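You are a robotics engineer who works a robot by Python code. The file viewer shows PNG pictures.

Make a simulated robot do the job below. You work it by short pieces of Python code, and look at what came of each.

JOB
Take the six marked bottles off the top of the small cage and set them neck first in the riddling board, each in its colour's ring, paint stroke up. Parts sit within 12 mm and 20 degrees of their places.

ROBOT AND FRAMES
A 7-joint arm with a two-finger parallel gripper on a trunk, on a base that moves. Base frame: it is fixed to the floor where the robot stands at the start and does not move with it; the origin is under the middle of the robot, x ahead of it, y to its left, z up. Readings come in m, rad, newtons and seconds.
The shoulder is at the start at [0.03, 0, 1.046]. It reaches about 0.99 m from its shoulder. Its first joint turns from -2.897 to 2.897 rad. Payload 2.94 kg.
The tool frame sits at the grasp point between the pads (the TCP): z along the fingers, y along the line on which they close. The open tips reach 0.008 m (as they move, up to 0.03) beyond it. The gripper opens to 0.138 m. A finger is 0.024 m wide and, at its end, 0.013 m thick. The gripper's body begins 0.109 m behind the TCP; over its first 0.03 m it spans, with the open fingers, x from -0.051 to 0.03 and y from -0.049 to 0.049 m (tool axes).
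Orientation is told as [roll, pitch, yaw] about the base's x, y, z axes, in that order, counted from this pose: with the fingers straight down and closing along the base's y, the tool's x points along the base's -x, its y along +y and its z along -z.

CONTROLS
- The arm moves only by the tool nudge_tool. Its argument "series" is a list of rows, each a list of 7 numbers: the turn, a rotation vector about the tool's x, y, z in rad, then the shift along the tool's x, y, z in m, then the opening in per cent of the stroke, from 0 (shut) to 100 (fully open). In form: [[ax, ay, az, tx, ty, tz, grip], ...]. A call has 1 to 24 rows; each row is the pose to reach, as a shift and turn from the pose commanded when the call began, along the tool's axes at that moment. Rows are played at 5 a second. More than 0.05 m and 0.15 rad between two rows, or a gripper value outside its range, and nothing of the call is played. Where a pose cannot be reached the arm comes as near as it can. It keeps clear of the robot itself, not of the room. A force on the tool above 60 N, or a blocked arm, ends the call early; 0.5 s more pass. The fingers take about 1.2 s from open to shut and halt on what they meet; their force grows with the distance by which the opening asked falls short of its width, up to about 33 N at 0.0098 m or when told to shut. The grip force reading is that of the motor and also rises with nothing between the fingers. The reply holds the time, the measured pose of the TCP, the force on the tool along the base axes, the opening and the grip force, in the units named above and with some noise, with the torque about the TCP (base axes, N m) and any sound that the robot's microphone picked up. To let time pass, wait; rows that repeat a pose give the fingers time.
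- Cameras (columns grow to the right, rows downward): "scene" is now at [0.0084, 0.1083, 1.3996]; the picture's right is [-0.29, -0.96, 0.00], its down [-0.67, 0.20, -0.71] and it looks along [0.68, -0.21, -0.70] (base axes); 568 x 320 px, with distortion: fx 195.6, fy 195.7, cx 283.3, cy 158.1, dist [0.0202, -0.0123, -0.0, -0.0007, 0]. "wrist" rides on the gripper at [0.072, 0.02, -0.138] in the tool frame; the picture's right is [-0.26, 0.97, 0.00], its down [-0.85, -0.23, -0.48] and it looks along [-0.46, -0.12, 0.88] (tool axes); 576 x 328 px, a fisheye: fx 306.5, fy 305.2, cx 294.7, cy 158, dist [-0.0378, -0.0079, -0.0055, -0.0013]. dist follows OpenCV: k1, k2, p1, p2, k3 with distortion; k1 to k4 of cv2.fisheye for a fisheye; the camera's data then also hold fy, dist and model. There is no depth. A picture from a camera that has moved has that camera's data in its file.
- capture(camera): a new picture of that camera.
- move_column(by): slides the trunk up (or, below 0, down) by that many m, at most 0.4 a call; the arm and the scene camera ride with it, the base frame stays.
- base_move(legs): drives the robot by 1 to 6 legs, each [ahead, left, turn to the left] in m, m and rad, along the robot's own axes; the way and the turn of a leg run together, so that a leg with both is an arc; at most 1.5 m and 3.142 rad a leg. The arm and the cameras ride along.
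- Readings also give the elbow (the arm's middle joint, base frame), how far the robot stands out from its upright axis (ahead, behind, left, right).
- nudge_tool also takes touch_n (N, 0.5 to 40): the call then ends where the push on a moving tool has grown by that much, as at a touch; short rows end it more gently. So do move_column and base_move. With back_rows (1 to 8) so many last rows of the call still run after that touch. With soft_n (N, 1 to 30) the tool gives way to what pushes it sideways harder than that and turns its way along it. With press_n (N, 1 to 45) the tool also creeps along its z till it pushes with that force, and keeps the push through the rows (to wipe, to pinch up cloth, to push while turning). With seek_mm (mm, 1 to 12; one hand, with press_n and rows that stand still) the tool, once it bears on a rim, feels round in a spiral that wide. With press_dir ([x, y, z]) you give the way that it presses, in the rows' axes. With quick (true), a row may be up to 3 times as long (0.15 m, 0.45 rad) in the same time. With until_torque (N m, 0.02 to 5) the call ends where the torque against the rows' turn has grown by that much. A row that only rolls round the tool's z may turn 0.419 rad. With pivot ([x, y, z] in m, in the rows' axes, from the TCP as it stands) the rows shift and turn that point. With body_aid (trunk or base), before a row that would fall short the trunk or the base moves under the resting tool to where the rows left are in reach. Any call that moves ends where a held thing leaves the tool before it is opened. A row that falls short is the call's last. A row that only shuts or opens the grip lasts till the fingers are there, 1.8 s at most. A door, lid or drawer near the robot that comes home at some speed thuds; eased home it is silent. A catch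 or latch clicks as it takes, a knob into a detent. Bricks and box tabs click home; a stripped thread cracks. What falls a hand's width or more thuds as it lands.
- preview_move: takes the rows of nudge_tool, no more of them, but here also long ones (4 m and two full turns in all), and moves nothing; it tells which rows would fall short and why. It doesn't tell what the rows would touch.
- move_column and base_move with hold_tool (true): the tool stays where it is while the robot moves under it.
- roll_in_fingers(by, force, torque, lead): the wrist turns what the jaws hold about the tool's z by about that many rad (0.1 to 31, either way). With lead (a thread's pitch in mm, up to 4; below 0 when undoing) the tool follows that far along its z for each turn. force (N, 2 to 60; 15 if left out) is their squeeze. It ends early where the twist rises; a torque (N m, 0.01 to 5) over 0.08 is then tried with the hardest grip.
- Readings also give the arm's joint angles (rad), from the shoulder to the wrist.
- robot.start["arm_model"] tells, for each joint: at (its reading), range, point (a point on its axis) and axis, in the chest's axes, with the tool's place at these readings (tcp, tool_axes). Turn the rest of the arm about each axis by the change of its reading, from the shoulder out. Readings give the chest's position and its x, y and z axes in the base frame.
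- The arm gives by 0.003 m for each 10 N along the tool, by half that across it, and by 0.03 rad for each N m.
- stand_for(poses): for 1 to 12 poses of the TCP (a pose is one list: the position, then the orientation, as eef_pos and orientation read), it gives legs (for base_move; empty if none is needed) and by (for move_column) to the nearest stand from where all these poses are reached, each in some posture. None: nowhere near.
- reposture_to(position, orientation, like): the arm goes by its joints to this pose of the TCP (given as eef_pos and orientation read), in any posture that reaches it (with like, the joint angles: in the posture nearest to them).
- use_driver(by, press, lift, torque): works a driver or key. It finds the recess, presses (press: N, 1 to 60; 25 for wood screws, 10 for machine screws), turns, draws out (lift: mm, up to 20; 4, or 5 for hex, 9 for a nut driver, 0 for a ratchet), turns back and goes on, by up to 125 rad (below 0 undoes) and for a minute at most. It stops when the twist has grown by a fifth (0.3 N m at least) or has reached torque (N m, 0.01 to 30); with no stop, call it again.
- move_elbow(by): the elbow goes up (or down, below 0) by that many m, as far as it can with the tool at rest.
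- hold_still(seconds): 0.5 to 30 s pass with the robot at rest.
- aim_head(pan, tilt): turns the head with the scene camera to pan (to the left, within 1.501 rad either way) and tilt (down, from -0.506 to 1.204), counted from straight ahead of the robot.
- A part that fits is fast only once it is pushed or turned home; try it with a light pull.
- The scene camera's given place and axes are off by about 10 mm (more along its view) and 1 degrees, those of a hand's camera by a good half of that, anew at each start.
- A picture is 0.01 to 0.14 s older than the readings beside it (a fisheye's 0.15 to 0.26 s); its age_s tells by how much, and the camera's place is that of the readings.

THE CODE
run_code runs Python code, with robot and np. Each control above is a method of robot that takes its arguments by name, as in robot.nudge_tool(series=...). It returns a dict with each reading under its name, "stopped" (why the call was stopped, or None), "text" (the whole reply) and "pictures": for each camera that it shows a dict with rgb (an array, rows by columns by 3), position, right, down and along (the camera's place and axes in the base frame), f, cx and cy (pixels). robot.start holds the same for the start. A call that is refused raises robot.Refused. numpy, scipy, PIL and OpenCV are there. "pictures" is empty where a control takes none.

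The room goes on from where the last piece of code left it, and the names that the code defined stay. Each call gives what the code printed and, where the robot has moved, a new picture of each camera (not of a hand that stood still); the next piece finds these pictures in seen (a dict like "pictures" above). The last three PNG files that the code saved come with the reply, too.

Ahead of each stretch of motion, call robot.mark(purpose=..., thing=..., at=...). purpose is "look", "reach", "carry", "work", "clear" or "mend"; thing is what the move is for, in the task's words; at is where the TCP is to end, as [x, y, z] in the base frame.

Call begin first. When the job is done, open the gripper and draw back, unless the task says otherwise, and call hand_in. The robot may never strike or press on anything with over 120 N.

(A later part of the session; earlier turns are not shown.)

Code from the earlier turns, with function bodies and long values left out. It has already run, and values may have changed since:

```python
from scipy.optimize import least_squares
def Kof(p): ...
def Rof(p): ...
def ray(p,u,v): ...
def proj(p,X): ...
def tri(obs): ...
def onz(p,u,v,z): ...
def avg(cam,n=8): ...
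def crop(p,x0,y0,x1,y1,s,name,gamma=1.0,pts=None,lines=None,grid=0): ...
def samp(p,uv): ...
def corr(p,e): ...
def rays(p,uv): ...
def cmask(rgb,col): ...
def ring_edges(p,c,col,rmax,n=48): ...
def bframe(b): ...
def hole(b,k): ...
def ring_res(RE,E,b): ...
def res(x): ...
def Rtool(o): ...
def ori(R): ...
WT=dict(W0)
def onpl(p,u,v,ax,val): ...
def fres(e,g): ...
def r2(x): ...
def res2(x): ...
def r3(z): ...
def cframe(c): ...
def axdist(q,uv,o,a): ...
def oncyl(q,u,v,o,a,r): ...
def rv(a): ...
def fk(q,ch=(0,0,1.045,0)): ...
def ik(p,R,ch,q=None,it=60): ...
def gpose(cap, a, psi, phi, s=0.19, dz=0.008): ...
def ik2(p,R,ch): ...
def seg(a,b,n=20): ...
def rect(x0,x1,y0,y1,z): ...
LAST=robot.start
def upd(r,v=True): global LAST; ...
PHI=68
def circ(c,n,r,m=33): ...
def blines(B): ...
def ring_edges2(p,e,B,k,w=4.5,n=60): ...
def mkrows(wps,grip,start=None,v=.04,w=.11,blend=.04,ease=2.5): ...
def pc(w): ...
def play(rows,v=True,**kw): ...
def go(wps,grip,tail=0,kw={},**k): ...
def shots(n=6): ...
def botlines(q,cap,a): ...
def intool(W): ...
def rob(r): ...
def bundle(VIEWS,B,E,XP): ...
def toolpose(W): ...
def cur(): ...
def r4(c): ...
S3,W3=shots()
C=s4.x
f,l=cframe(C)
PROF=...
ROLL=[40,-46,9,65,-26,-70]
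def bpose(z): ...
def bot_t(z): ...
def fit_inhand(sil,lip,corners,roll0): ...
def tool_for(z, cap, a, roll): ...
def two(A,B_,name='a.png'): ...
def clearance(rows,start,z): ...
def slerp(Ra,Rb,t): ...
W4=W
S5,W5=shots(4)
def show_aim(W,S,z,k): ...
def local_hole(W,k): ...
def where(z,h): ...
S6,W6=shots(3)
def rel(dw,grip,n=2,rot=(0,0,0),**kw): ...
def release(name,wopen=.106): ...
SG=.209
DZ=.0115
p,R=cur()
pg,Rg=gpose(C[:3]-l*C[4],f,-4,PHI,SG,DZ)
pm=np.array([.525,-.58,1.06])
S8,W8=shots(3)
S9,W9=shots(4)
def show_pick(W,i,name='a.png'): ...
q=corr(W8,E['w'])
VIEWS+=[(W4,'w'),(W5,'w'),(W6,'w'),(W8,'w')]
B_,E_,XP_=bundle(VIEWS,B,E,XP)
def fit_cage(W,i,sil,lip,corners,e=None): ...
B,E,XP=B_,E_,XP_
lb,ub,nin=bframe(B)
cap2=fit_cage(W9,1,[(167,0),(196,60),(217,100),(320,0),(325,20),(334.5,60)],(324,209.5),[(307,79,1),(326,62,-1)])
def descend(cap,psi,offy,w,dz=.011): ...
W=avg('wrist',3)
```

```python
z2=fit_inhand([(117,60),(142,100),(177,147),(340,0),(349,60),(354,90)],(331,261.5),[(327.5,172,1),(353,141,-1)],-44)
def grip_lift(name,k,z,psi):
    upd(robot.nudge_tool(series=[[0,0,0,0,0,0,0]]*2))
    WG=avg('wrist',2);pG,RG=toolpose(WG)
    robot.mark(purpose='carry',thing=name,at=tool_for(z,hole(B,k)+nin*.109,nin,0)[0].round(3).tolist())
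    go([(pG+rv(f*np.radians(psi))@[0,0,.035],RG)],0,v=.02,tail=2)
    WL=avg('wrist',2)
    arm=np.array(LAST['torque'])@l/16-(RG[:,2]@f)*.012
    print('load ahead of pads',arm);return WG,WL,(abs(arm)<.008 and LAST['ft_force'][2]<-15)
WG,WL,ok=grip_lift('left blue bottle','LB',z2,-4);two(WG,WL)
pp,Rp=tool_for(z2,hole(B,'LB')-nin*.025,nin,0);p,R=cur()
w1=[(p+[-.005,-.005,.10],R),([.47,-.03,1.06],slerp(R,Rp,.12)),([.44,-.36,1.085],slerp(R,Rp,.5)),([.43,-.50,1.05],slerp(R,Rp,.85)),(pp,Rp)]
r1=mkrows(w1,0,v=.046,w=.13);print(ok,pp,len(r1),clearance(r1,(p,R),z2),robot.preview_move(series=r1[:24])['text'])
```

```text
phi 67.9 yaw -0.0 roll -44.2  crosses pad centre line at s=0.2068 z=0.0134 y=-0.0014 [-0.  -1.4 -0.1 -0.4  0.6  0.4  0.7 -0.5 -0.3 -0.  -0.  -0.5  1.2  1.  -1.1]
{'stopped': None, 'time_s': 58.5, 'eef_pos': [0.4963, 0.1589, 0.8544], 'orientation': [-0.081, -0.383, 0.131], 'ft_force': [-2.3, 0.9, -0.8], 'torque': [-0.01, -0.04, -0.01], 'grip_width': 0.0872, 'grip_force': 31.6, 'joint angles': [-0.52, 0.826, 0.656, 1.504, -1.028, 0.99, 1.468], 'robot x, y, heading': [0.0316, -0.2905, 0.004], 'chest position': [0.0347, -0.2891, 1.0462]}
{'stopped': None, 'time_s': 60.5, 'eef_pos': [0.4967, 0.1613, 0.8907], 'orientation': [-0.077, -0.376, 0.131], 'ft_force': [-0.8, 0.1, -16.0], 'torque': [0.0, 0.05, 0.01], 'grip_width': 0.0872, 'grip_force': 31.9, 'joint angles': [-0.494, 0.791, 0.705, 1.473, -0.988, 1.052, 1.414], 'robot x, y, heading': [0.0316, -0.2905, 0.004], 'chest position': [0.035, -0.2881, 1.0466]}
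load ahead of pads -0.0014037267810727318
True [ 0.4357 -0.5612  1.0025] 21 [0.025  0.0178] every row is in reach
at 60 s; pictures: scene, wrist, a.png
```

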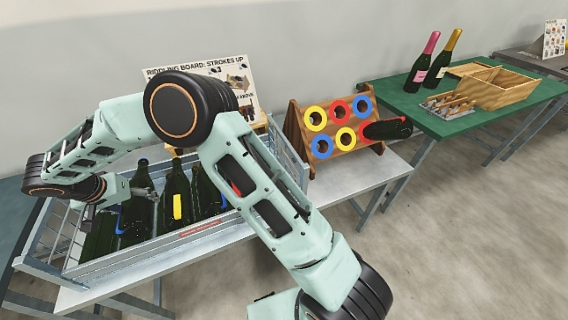

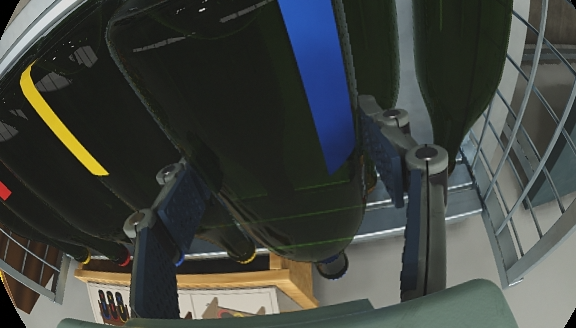

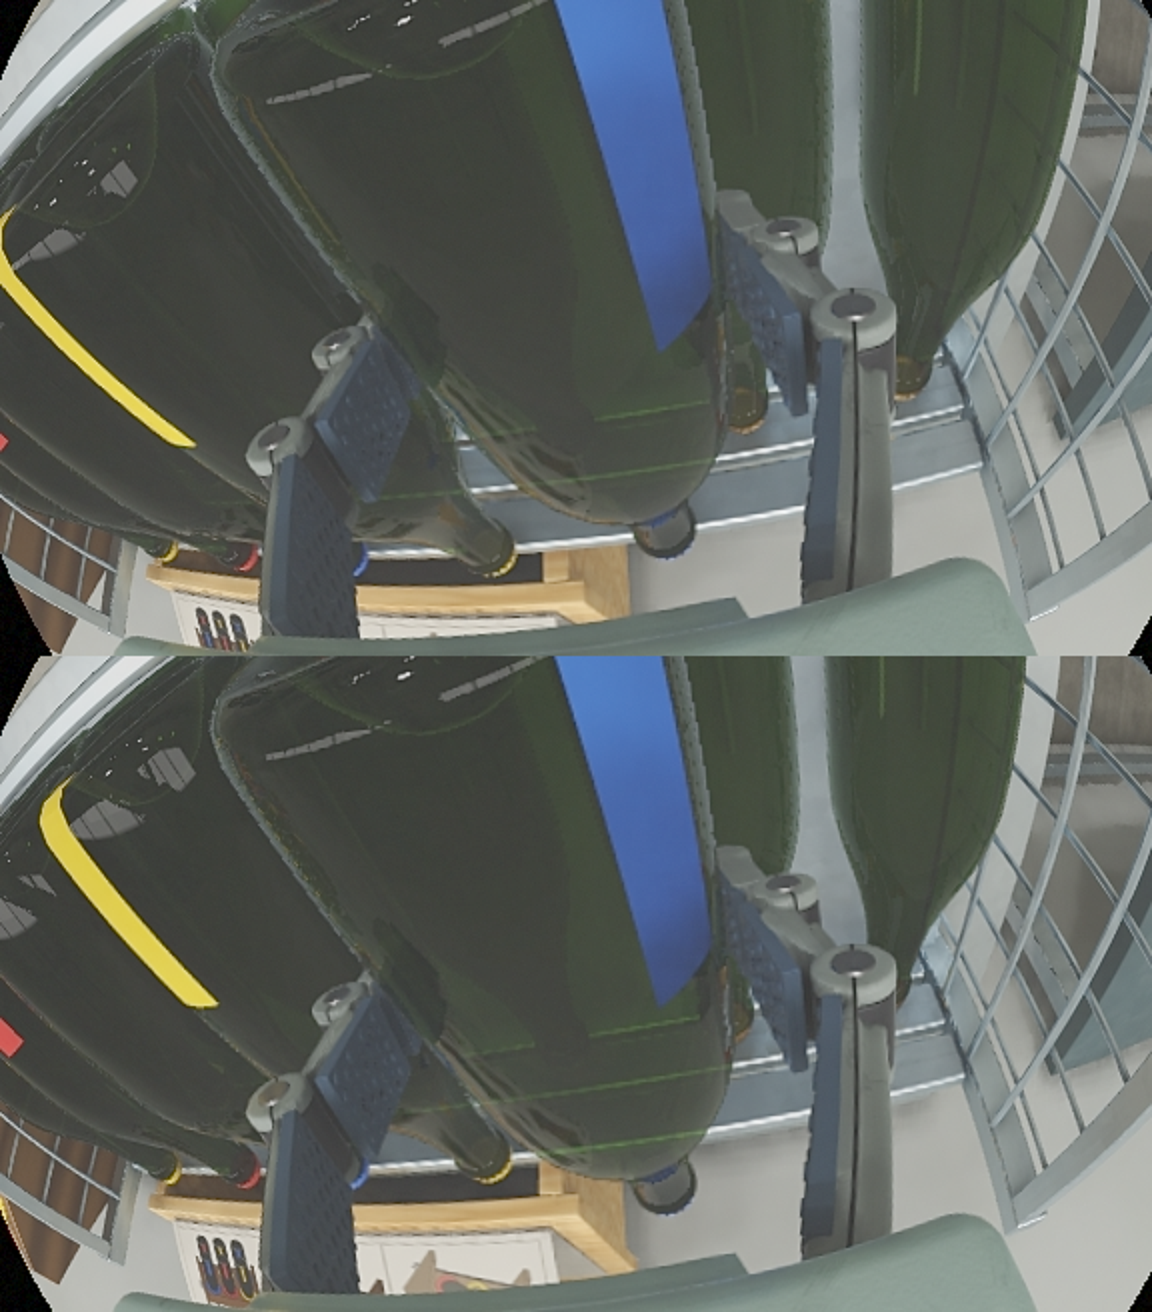

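```python
z2=fit_inhand([(119,60),(144,100),(179,147),(342,0),(351,60),(356,90)],(332.7,263),[(330.5,176,1),(355.3,144,-1)],-44)
pp,Rp=tool_for(z2,hole(B,'LB')-nin*.025,nin,0)
w1=[(p+[-.005,-.005,.10],R),([.47,-.03,1.06],slerp(R,Rp,.1)),([.44,-.38,1.095],slerp(R,Rp,.42)),([.43,-.52,1.06],slerp(R,Rp,.8)),(pp,Rp)]
print(clearance(mkrows(w1,0,v=.046,w=.13),(p,R),z2))
go(w1,0,v=.046,w=.13,tail=1)
S,W=shots(3);show_aim(W,S,z2,'LB');hL=local_hole(W,'LB');print(LAST['elbow'])
```

```text
phi 68.1 yaw 0.1 roll -44.3  crosses pad centre line at s=0.2097 z=0.0131 y=-0.0005 [ 0.1 -0.5 -0.1 -0.3  0.6  0.2  0.8 -0.4 -0.2 -0.3  0.  -0.5  0.7  1.1 -0.7]
[0.025  0.0455]
{'stopped': None, 'time_s': 67.9, 'eef_pos': [0.4326, -0.5618, 1.0043], 'orientation': [0.614, 0.404, -0.185], 'ft_force': [0.5, -0.4, -15.8], 'torque': [-0.08, -0.05, 0.02], 'grip_width': 0.0872, 'grip_force': 31.9, 'joint angles': [-1.822, -0.995, -2.046, 1.141, -0.281, 1.901, 0.009], 'robot x, y, heading': [0.0316, -0.2905, 0.004], 'chest position': [0.0355, -0.2883, 1.047]}
cap rel hole (left,up,in) [-0.0003 -0.0006 -0.0258] axis [-0.0026  0.0013  1.    ]
ring offset [ 0.0026 -0.0014] 30 30 0.16
[0.1677, -0.5828, 1.2276]
at 68 s; pictures: scene, wrist, a.png, b.png, c.png
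```

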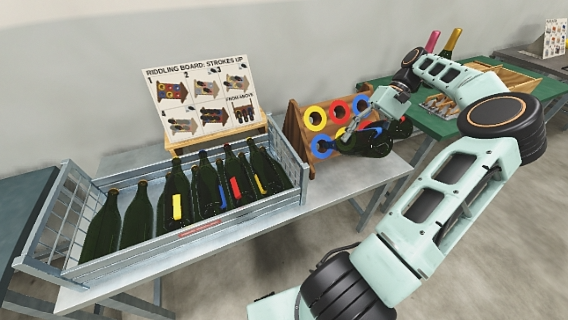

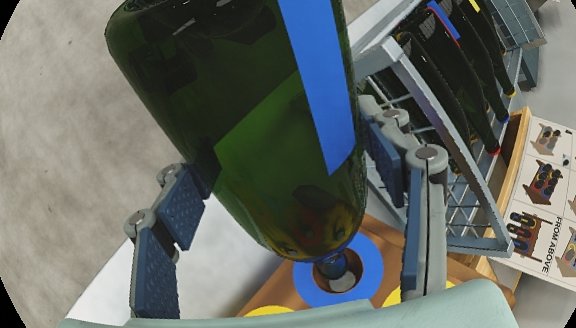

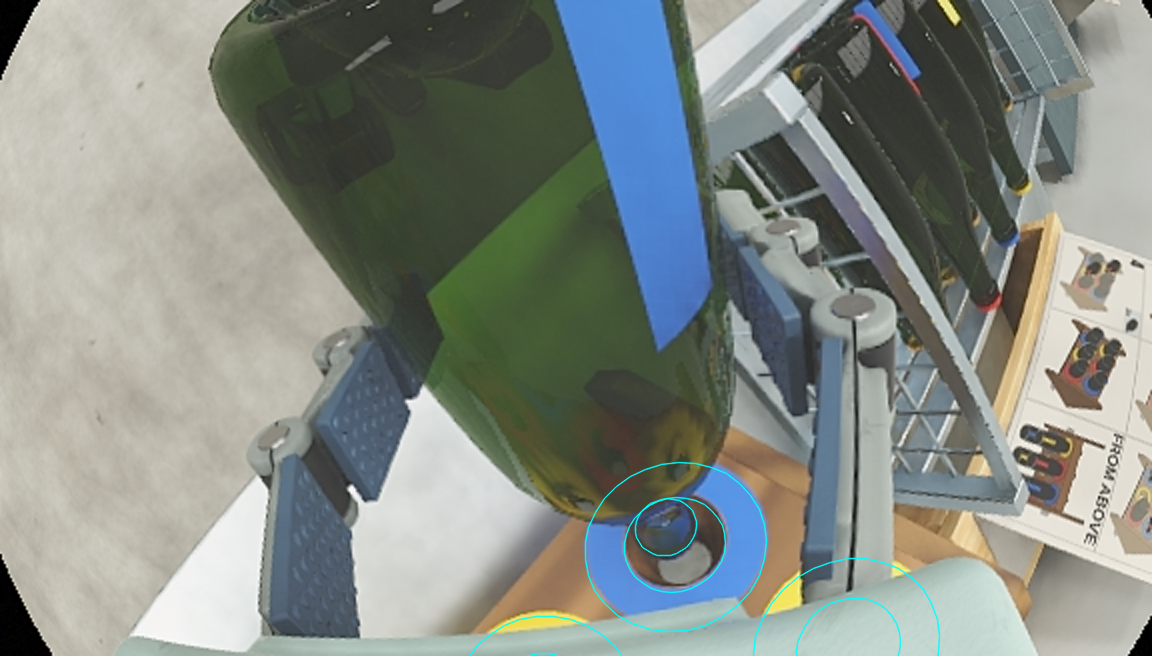

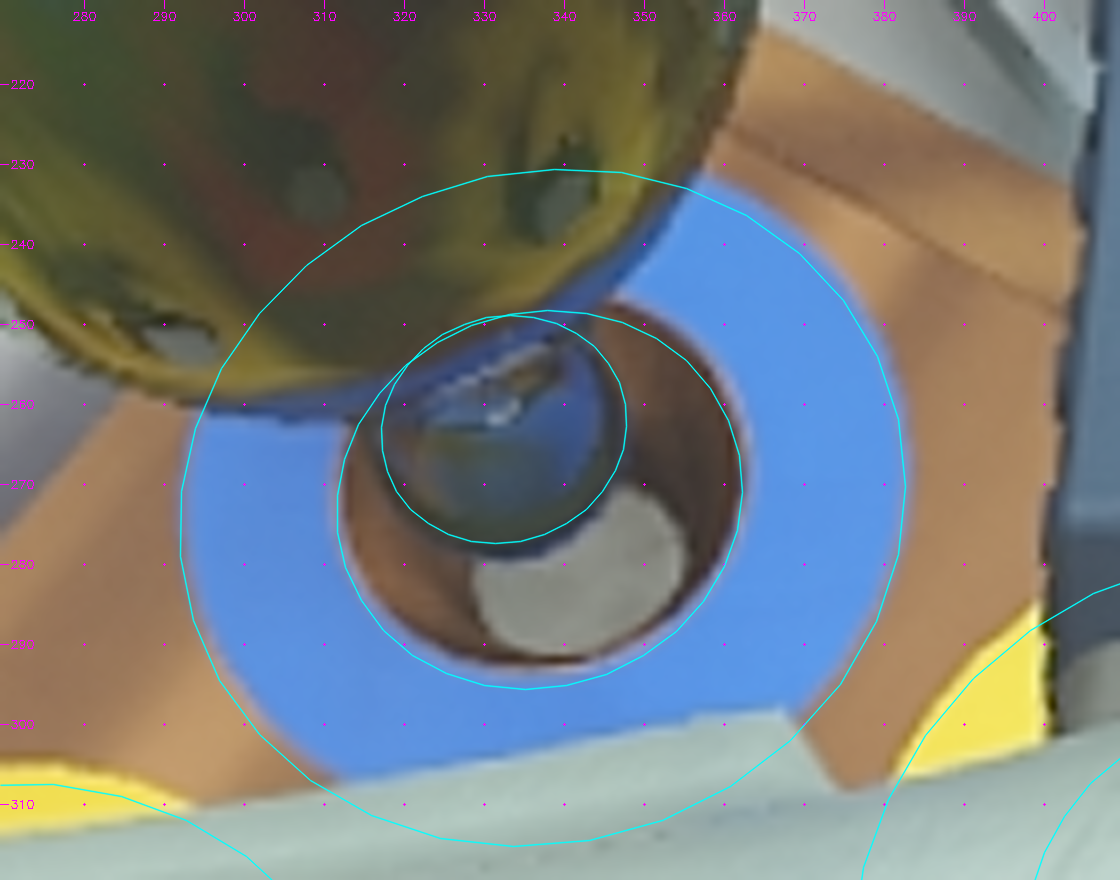

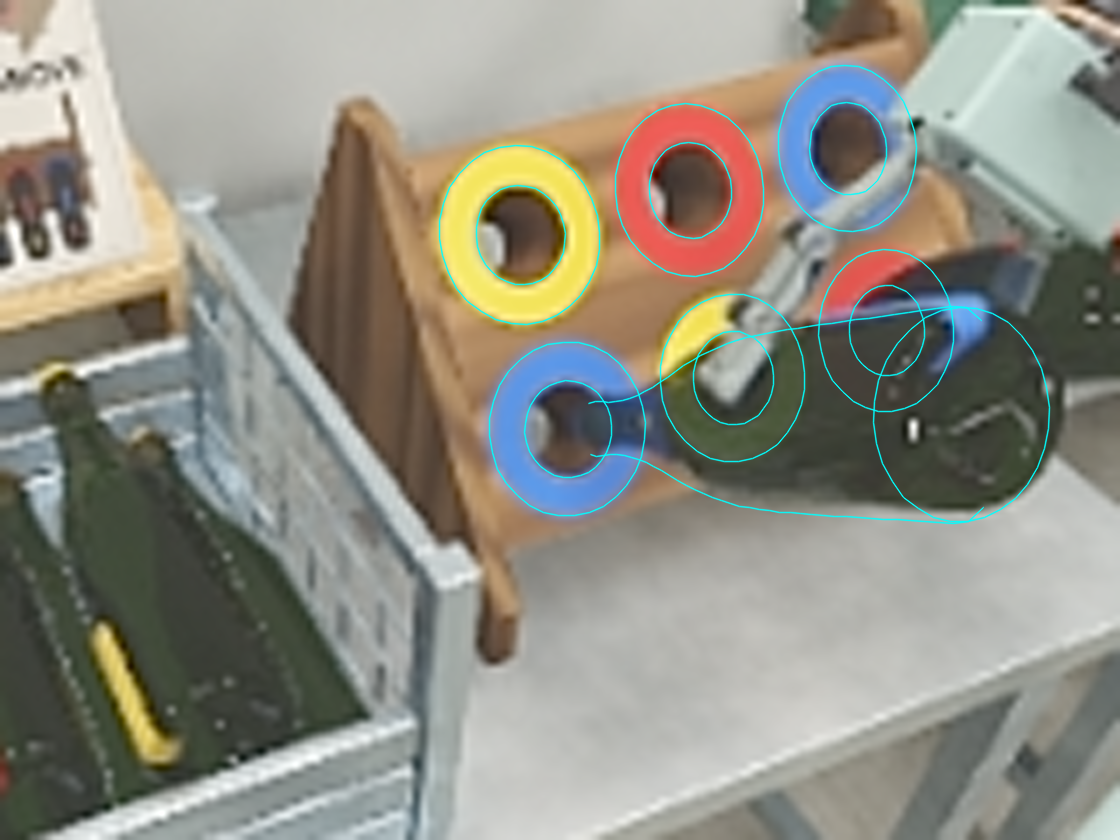

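```python
def insert(z,hL,roll=0,bias=.003,depth=.115):
    cap,a,up,lf=bot_t(z);w=[]
    for d in(0.0,depth):
        p,R=tool_for(z,hL+nin*d,nin,roll);w.append((p-R@up*bias,R))
    go(w,0,kw=dict(touch_n=9),v=.01,blend=.01,tail=1);where(z,hL)
insert(z2,hL,bias=.002)
S,W=shots(3);show_aim(W,S,z2,'LB');print(LAST['elbow'])
```

```text
{'stopped': "stopped in row 18: the force on the tool changed by as much as was asked; the commanded pose now lies on the row's line, as far along as the tool got", 'time_s': 74.6, 'eef_pos': [0.5351, -0.5483, 0.9147], 'orientation': [0.62, 0.405, -0.184], 'ft_force': [-2.4, 0.9, -14.6], 'torque': [0.0, -0.06, -0.01], 'grip_width': 0.0872, 'grip_force': 31.8, 'joint angles': [-2.136, -1.25, -2.136, 0.77, -0.367, 1.901, 0.007], 'robot x, y, heading': [0.0317, -0.2905, 0.004], 'chest position': [0.0355, -0.2881, 1.0469]}
cap [ 0.0019 -0.002   0.1097] axis [-0.0002 -0.0012  1.    ] F [  1.1 -12.7   7.6] T [-0.0597 -0.0116  0.0018]
cap rel hole (left,up,in) [ 0.0045 -0.0035  0.1097] axis [-0.0002 -0.0012  1.    ]
[0.2731, -0.5642, 1.1433]
at 75 s; pictures: scene, wrist, a.png, b.png, c.png
```

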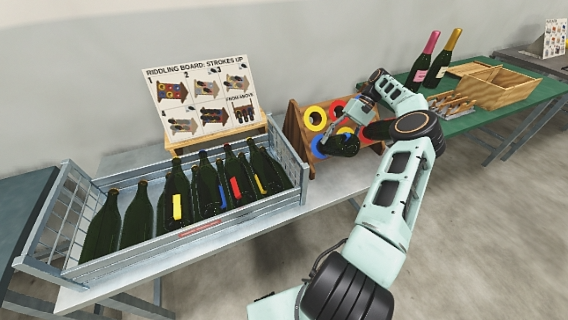

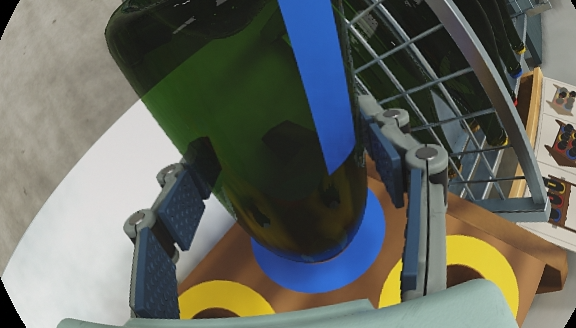

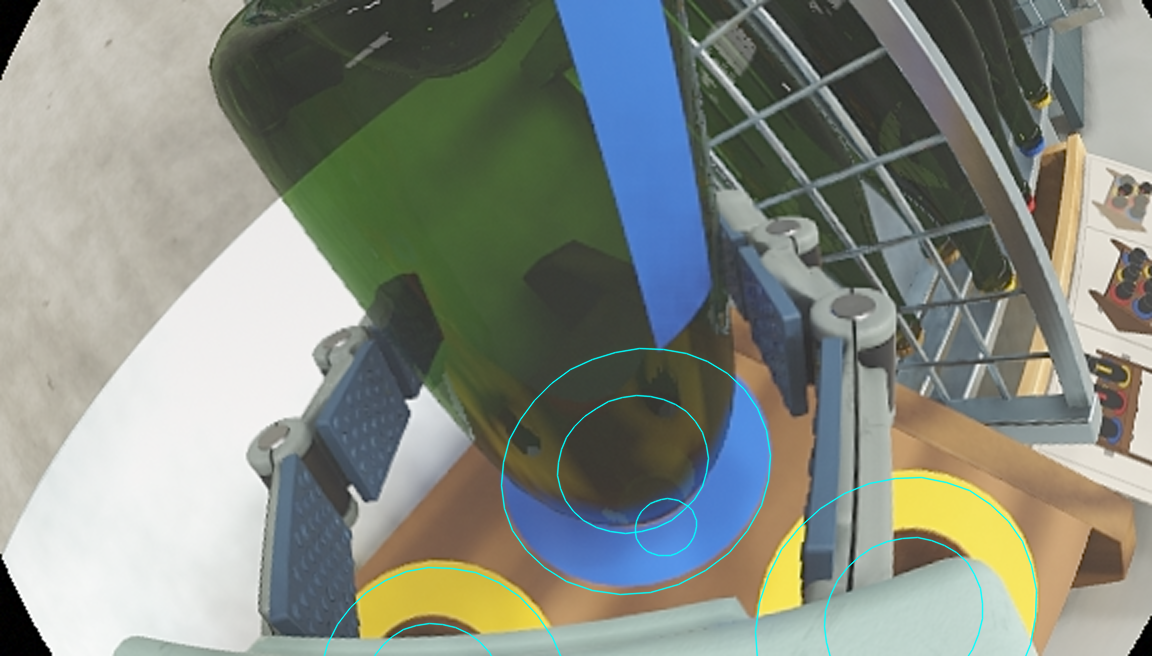

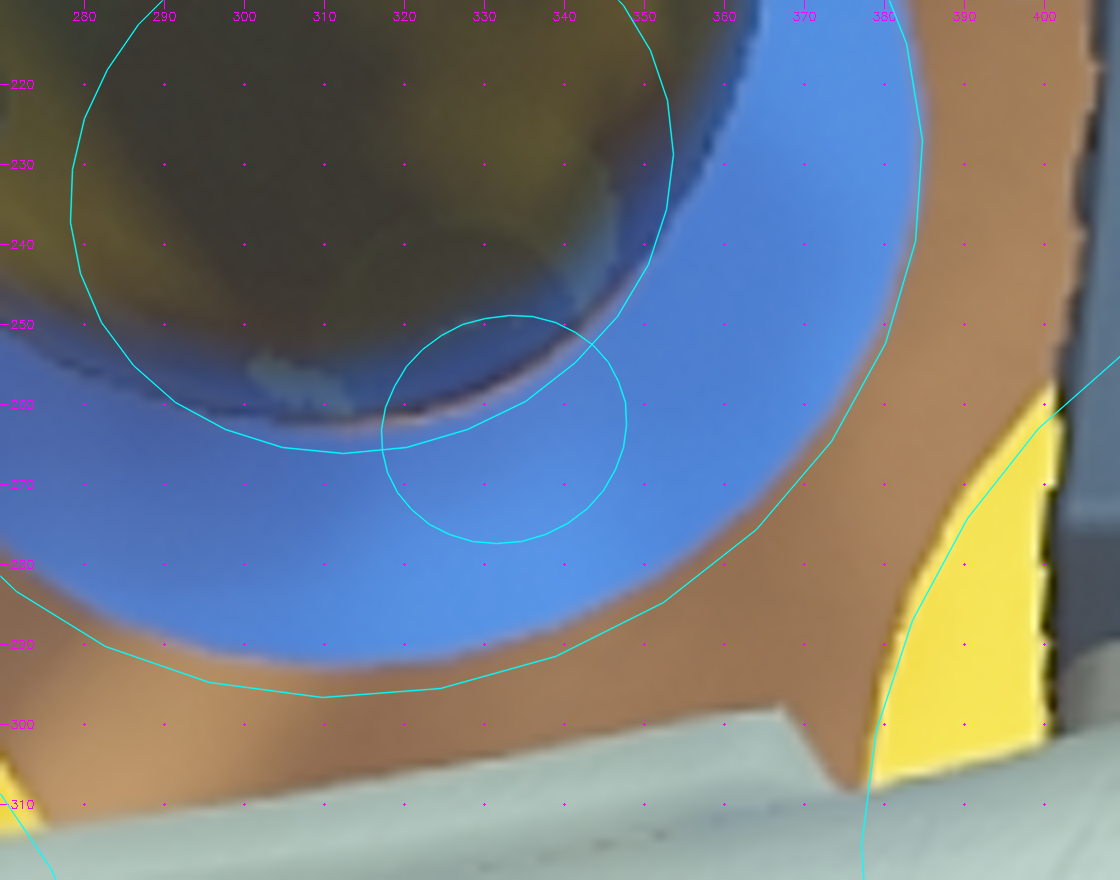

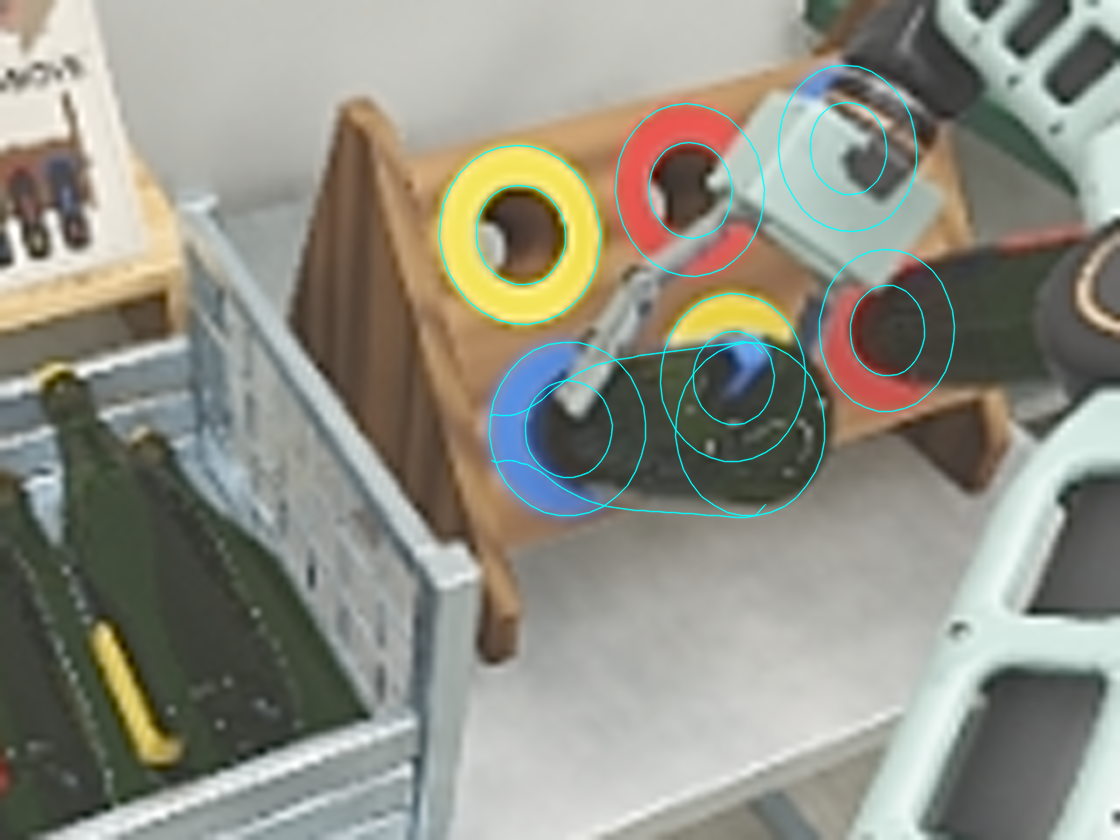

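```python
def release(name,at,wopen=.104):
    p,R=cur();robot.mark(purpose='clear',thing=name,at=np.round(at,3).tolist())
    d=np.r_[0,0,0,R.T@(nin*.001)].round(5).tolist()
    upd(robot.nudge_tool(series=[d+[pc(.09)],d+[pc(wopen)],d+[pc(wopen)]]))
p,R=cur();upt=R@bot_t(z2)[2];pa=p+upt*.085-nin*.07
pg,Rg=gpose(C[:3]-l*(2*C[4]+.002),f,-4,PHI,SG,DZ)
w=[(pa,R),([.47,-.50,1.09],slerp(R,Rg,.35)),([.48,-.3,1.07],slerp(R,Rg,.75)),(pg+[0,-.07,.13],Rg),(pg+[0,.004,.075],Rg)]
rows=mkrows(w,pc(.104),v=.046,w=.13,blend=.03);print(pa,len(rows),robot.preview_move(series=rows)['text'])
release('left blue bottle',pa)
W7=avg('wrist',3);two(W,W7)
```

```text
[ 0.5248 -0.6079  1.0061] 21 would fall short: row 3, 4 (row 3: joint 3, 6 at its end (1 is at the shoulder); short by 0.045 m and 0.0 rad; another posture of the arm reaches the last pose; with body_aid the robot looks for a place from which the rows are in reach)
{'stopped': None, 'time_s': 76.2, 'eef_pos': [0.5372, -0.547, 0.9112], 'orientation': [0.622, 0.405, -0.185], 'ft_force': [0.1, -0.4, -1.4], 'torque': [-0.01, -0.02, 0.0], 'grip_width': 0.1034, 'grip_force': 0.1, 'joint angles': [-2.147, -1.258, -2.138, 0.752, -0.37, 1.906, 0.003], 'robot x, y, heading': [0.0316, -0.2905, 0.004], 'chest position': [0.035, -0.2878, 1.047]}
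at 76 s; pictures: scene, wrist, a.png
```

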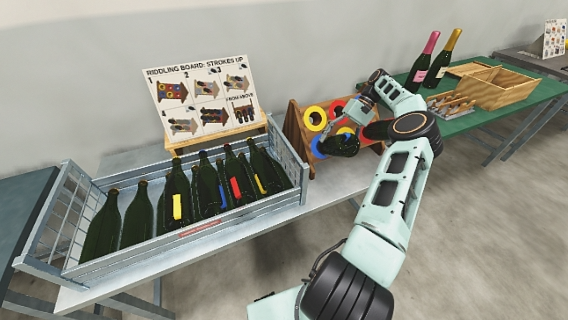

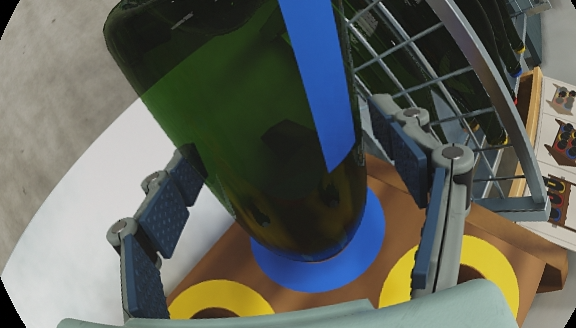

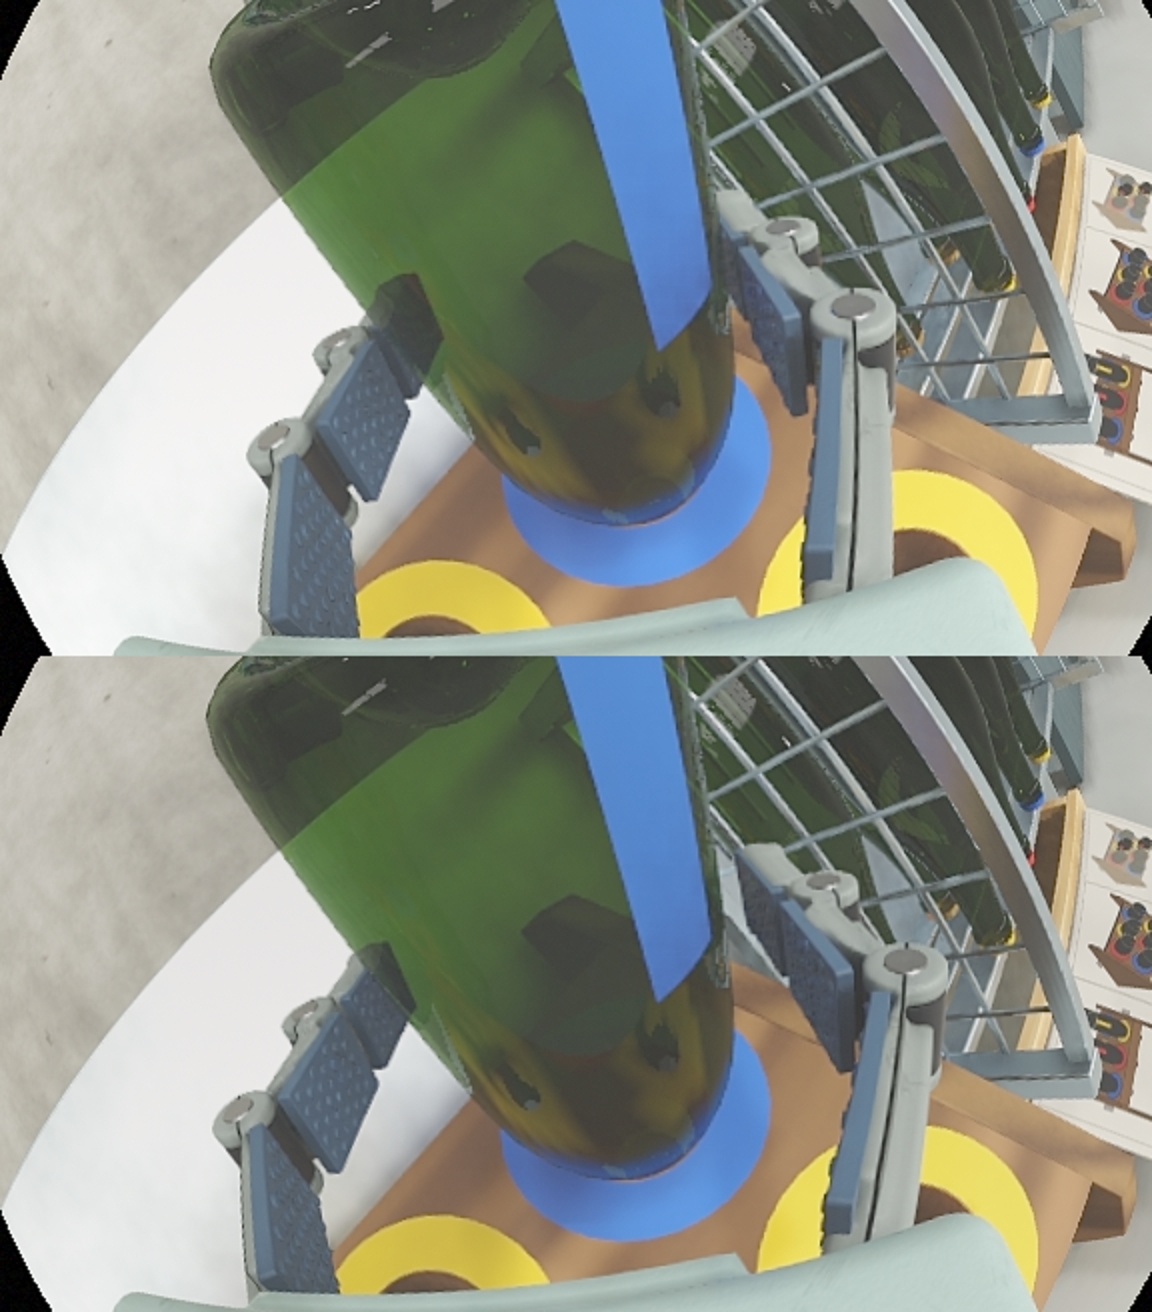

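```python
def arc_out(z,steps):
    # poses that keep the fingers centred on the seated bottle: (turn about its axis, tilt about the closing axis, back along the fingers)
    p,R=cur();cap,a,up,lf=bot_t(z);c=p+R@(cap-a*.21);aw=R@a;out=[]
    for dpsi,dphi,back in steps:
        Rn=rv(aw*np.radians(dpsi))@rv(R[:,1]*np.radians(dphi))@R;out.append((c+Rn@R.T@(p-c)-Rn[:,2]*back,Rn))
    return out
wa=arc_out(z2,[(-10,-7,.04),(-22,-15,.10)]);print([(a,ori(b)) for a,b in wa])
R=wa[-1][1]
w=wa+[([.48,-.47,1.085],slerp(R,Rg,.45)),([.48,-.3,1.065],slerp(R,Rg,.85)),(pg+[0,-.07,.13],Rg),(pg+[0,.004,.075],Rg)]
rows=mkrows(w,pc(.104),v=.046,w=.13,blend=.03);print(len(rows),robot.preview_move(series=rows[:24])['text'])
```

```text
[(array([ 0.5406, -0.5658,  0.9481]), array([ 0.4633,  0.2614, -0.1864])), (array([ 0.5382, -0.5742,  1.0099]), array([ 0.2963,  0.09  , -0.1317]))]
21 every row is in reach
at 76 s; pictures: scene, wrist
```

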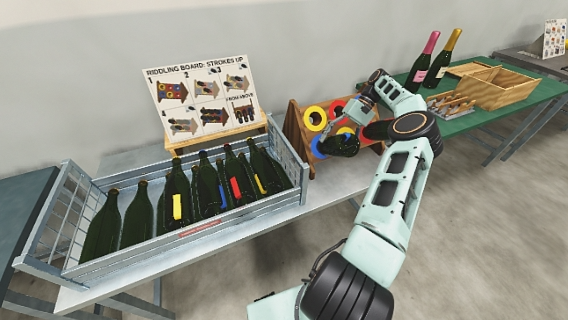

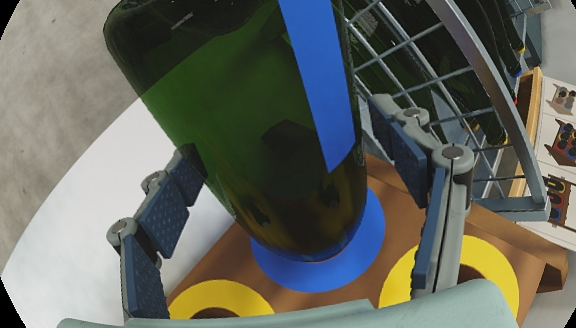

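```python
def handpts(w):
    tip=np.interp(w,[.087,.095,.106,.138],[.0245,.0225,.02,.008]);P=[]
    for s in(1,-1):
        for x in(-.012,.012):
            for dz,th in[(0,.012),(.012,.013),(.024,.013),(.037,.0185),(.056,.014),(.076,.019)]:P+=[(x,s*w/2,tip-dz),(x,s*(w/2+th),tip-dz)]
            for t in(.3,.6,1):P.append((x,s*((w/2+.019)*(1-t)+.049*t),(tip-.076)*(1-t)-.109*t))
    for zz,hw in((-.109,.049),(-.125,.05),(-.14,.055),(-.16,.055),(-.18,.055)):
        for x in np.linspace(-.051,.03,5):
            for y in np.linspace(-hw,hw,5):P.append((x,y,zz))
    for x in(.045,.095):
        for y in(-.005,.05):
            for zz in(-.125,-.17):P.append((x,y,zz))
    for zz in(-.2,-.23,-.27,-.31):
        for t in np.linspace(0,6.28,10):P.append((.058*np.cos(t),.058*np.sin(t),zz))
    return np.array(P)
PLACED=['LR','LB'];INCAGE=[2,3,4,5]
def dist_all(X,r=0):
    o={}
    for nm,cap,a in[(k,hole(B,k)+nin*.11,nin) for k in PLACED]+[(i,C[:3]-l*(i*C[4]+.002),f) for i in INCAGE]:
        s=(cap-X)@a;rad=np.linalg.norm(cap-X-s[:,None]*a,axis=1)-np.interp(s,*PROF.T);ax=np.maximum(-s,s-.315)
        o[nm]=(np.where(ax>0,np.hypot(np.maximum(rad,0),ax),rad)-r).min()
    rel_=X-B[:3];o['board']=(np.linalg.norm(np.maximum(0,np.c_[-(rel_@nin)-.012,np.abs(rel_@lb)-.22,rel_@ub-.19]),axis=1)-r).min()
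    rc=X-C[:3];o['wall']=(np.linalg.norm(np.maximum(0,np.c_[np.abs(rc@l+.632)-.014,X[:,2]-.947,np.abs(rc@f+.15)-.19]),axis=1)-r).min()
    return o
def check(rows,start=None,z=None,skip=0):
    p0,R0_=start or cur();rows=np.array([[0]*6+[rows[0][6]]]+rows);best={}
    for t in np.arange(skip,len(rows)-.99,.25):
        row=np.array([np.interp(t,range(len(rows)),rows[:,j]) for j in range(7)]);p=p0+R0_@row[3:6];R=R0_@rv(row[:3])
        D={('hand',k):v for k,v in dist_all(p+handpts(max(.087,row[6]*.00138))@R.T).items()}
        if z is not None:
            cap,a,_,_=bot_t(z);s=np.linspace(0,.305,25);D.update({('bottle',k):v for k,v in dist_all(p+(cap-a*s[:,None])@R.T,np.interp(s,*PROF.T)).items()})
        for k,v in D.items():
            if v<best.get(k,(9,))[0]:best[k]=(round(float(v),4),float(t))
    print(len(rows)-1,'rows',{k:v for k,v in best.items() if v[0]<.05})
check(rows);check(rows,skip=4)
w[2]=([.485,-.48,1.10],w[2][1]);rows=mkrows(w,[pc(.104),pc(.104),pc(.0925),pc(.0925)],v=.046,w=.13,blend=.03);check(rows,skip=4)
```

```text
21 rows {('hand', 'LB'): (0.0061, 1.75), ('hand', 2): (0.0359, 20.5), ('hand', 3): (0.0356, 21.0)}
21 rows {('hand', 'LB'): (0.0171, 5.75), ('hand', 2): (0.0359, 20.5), ('hand', 3): (0.0356, 21.0)}
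22 rows {('hand', 'LB'): (0.0223, 4.0), ('hand', 2): (0.0307, 21.75), ('hand', 3): (0.0365, 22.0)}
at 76 s; pictures: none, as the robot has not moved
```

```python
robot.mark(purpose='reach',thing='middle yellow bottle',at=pg.round(3).tolist())
go(w,[pc(.104),pc(.104),pc(.0925),pc(.0925)],v=.046,w=.13,blend=.03,tail=2)
S9,W9=shots(4);print(LAST['elbow'])
show_pick(W9,2)
def show_board(S,name='b.png'):
    q=corr(S,E['s']);u,v=proj(q,B[:3]-nin*.1)[0].astype(int);crop(q,max(0,u-85),max(0,v-65),min(568,u+85),min(320,v+65),7,name,gamma=.7,lines=sum([botlines(q,hole(B,k)+nin*.11,nin)[2:] for k in PLACED],[]))
show_board(S9)
```

```text
{'stopped': None, 'time_s': 81.1, 'eef_pos': [0.5015, 0.0584, 0.9299], 'orientation': [-0.075, -0.377, 0.127], 'ft_force': [0.2, -0.5, -0.2], 'torque': [-0.02, 0.04, 0.01], 'grip_width': 0.0936, 'grip_force': 0.1, 'joint angles': [-1.332, 0.522, -0.677, 1.752, 0.052, 0.703, 0.618], 'robot x, y, heading': [0.0316, -0.2905, 0.004], 'chest position': [0.0354, -0.2886, 1.0453]}
[0.1342, -0.0951, 1.3432]
at 81 s; pictures: scene, wrist, a.png, b.png
```

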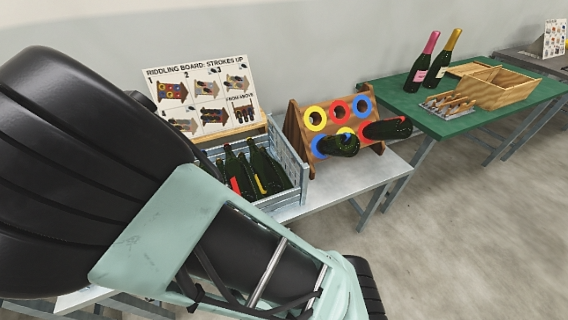

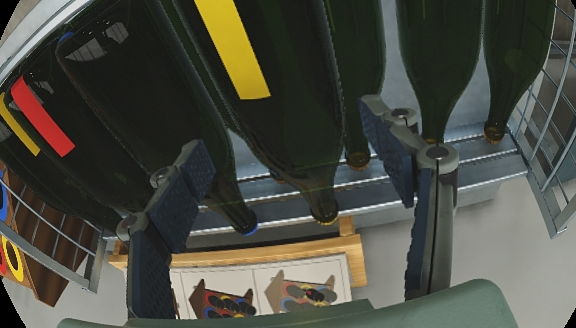

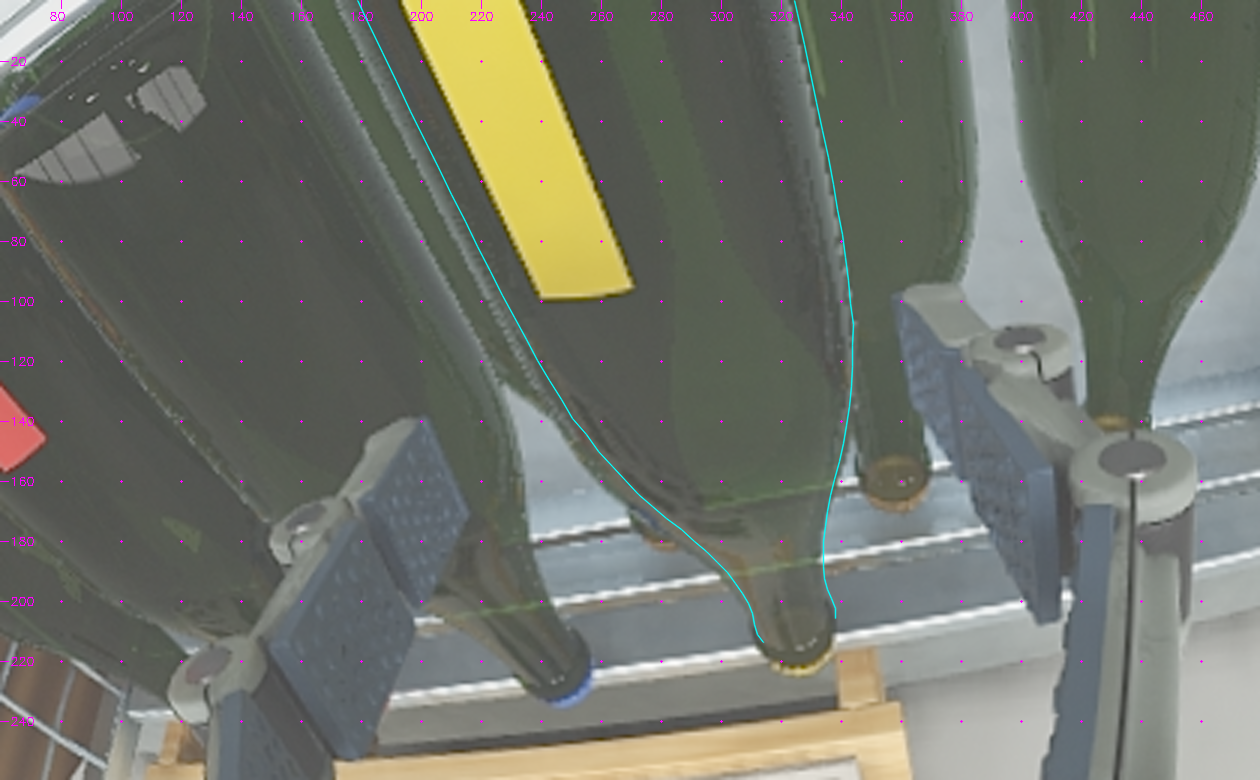

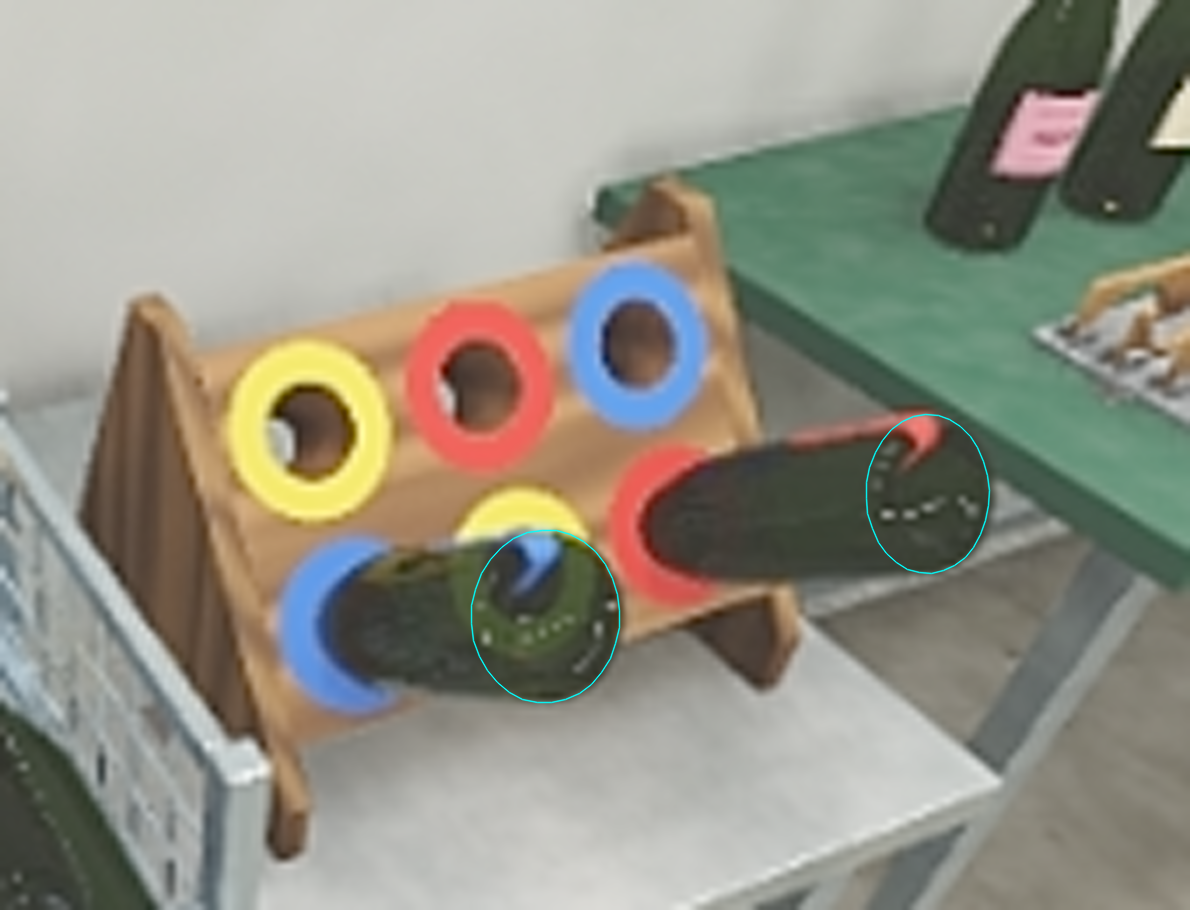

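```python
cap3=fit_cage(W9,2,[(171,0),(199.5,60),(220,100),(323,0),(328,20),(337,60)],(324.5,210.5),[(271.5,96,-1),(239.5,99.3,1)])
r=descend(cap3,-4,.0015,.0925,dz=.0115)
W=avg('wrist',3)
if r['stopped'] is None:
    WG,WL,ok=grip_lift('middle yellow bottle','LY',np.r_[z2[:5],13],-4)
    crop(WL,80,0,400,300,4,'a.png',gamma=.5,grid=20)
else: crop(W,80,0,400,300,4,'a.png',gamma=.5,grid=20)
```

```text
2 [-0.0009 -0.0021  0.003  11.4327] [-0.1  0.6  0.8  0.   0.3  0.7 -0.6 -0.9  1.5  0.5  0.3  0.1 -0.2  0.2]
{'stopped': None, 'time_s': 84.6, 'eef_pos': [0.5055, 0.0578, 0.8561], 'orientation': [-0.072, -0.39, 0.125], 'ft_force': [0.5, 1.2, 0.1], 'torque': [-0.02, -0.01, 0.03], 'grip_width': 0.0933, 'grip_force': 0.1, 'joint angles': [-1.274, 0.639, -0.611, 1.815, 0.099, 0.517, 0.618], 'robot x, y, heading': [0.0316, -0.2905, 0.004], 'chest position': [0.0354, -0.2884, 1.0453]}
off [-0.0017 -0.0002  0.0016]
{'stopped': None, 'time_s': 85.6, 'eef_pos': [0.5049, 0.0557, 0.8553], 'orientation': [-0.075, -0.388, 0.128], 'ft_force': [-0.5, -2.8, -0.5], 'torque': [0.02, -0.02, -0.01], 'grip_width': 0.0866, 'grip_force': 32.4, 'joint angles': [-1.276, 0.639, -0.613, 1.819, 0.098, 0.518, 0.618], 'robot x, y, heading': [0.0316, -0.2905, 0.004], 'chest position': [0.0353, -0.2887, 1.0453]}
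{'stopped': None, 'time_s': 87.0, 'eef_pos': [0.5057, 0.0598, 0.8907], 'orientation': [-0.077, -0.384, 0.129], 'ft_force': [0.1, -0.6, -14.6], 'torque': [0.0, 0.07, 0.01], 'grip_width': 0.0866, 'grip_force': 32.3, 'joint angles': [-1.299, 0.583, -0.637, 1.787, 0.07, 0.604, 0.625], 'robot x, y, heading': [0.0316, -0.2905, 0.004], 'chest position': [0.0346, -0.2869, 1.0461]}
load ahead of pads -0.0002282460304203317
at 87 s; pictures: scene, wrist, a.png
```

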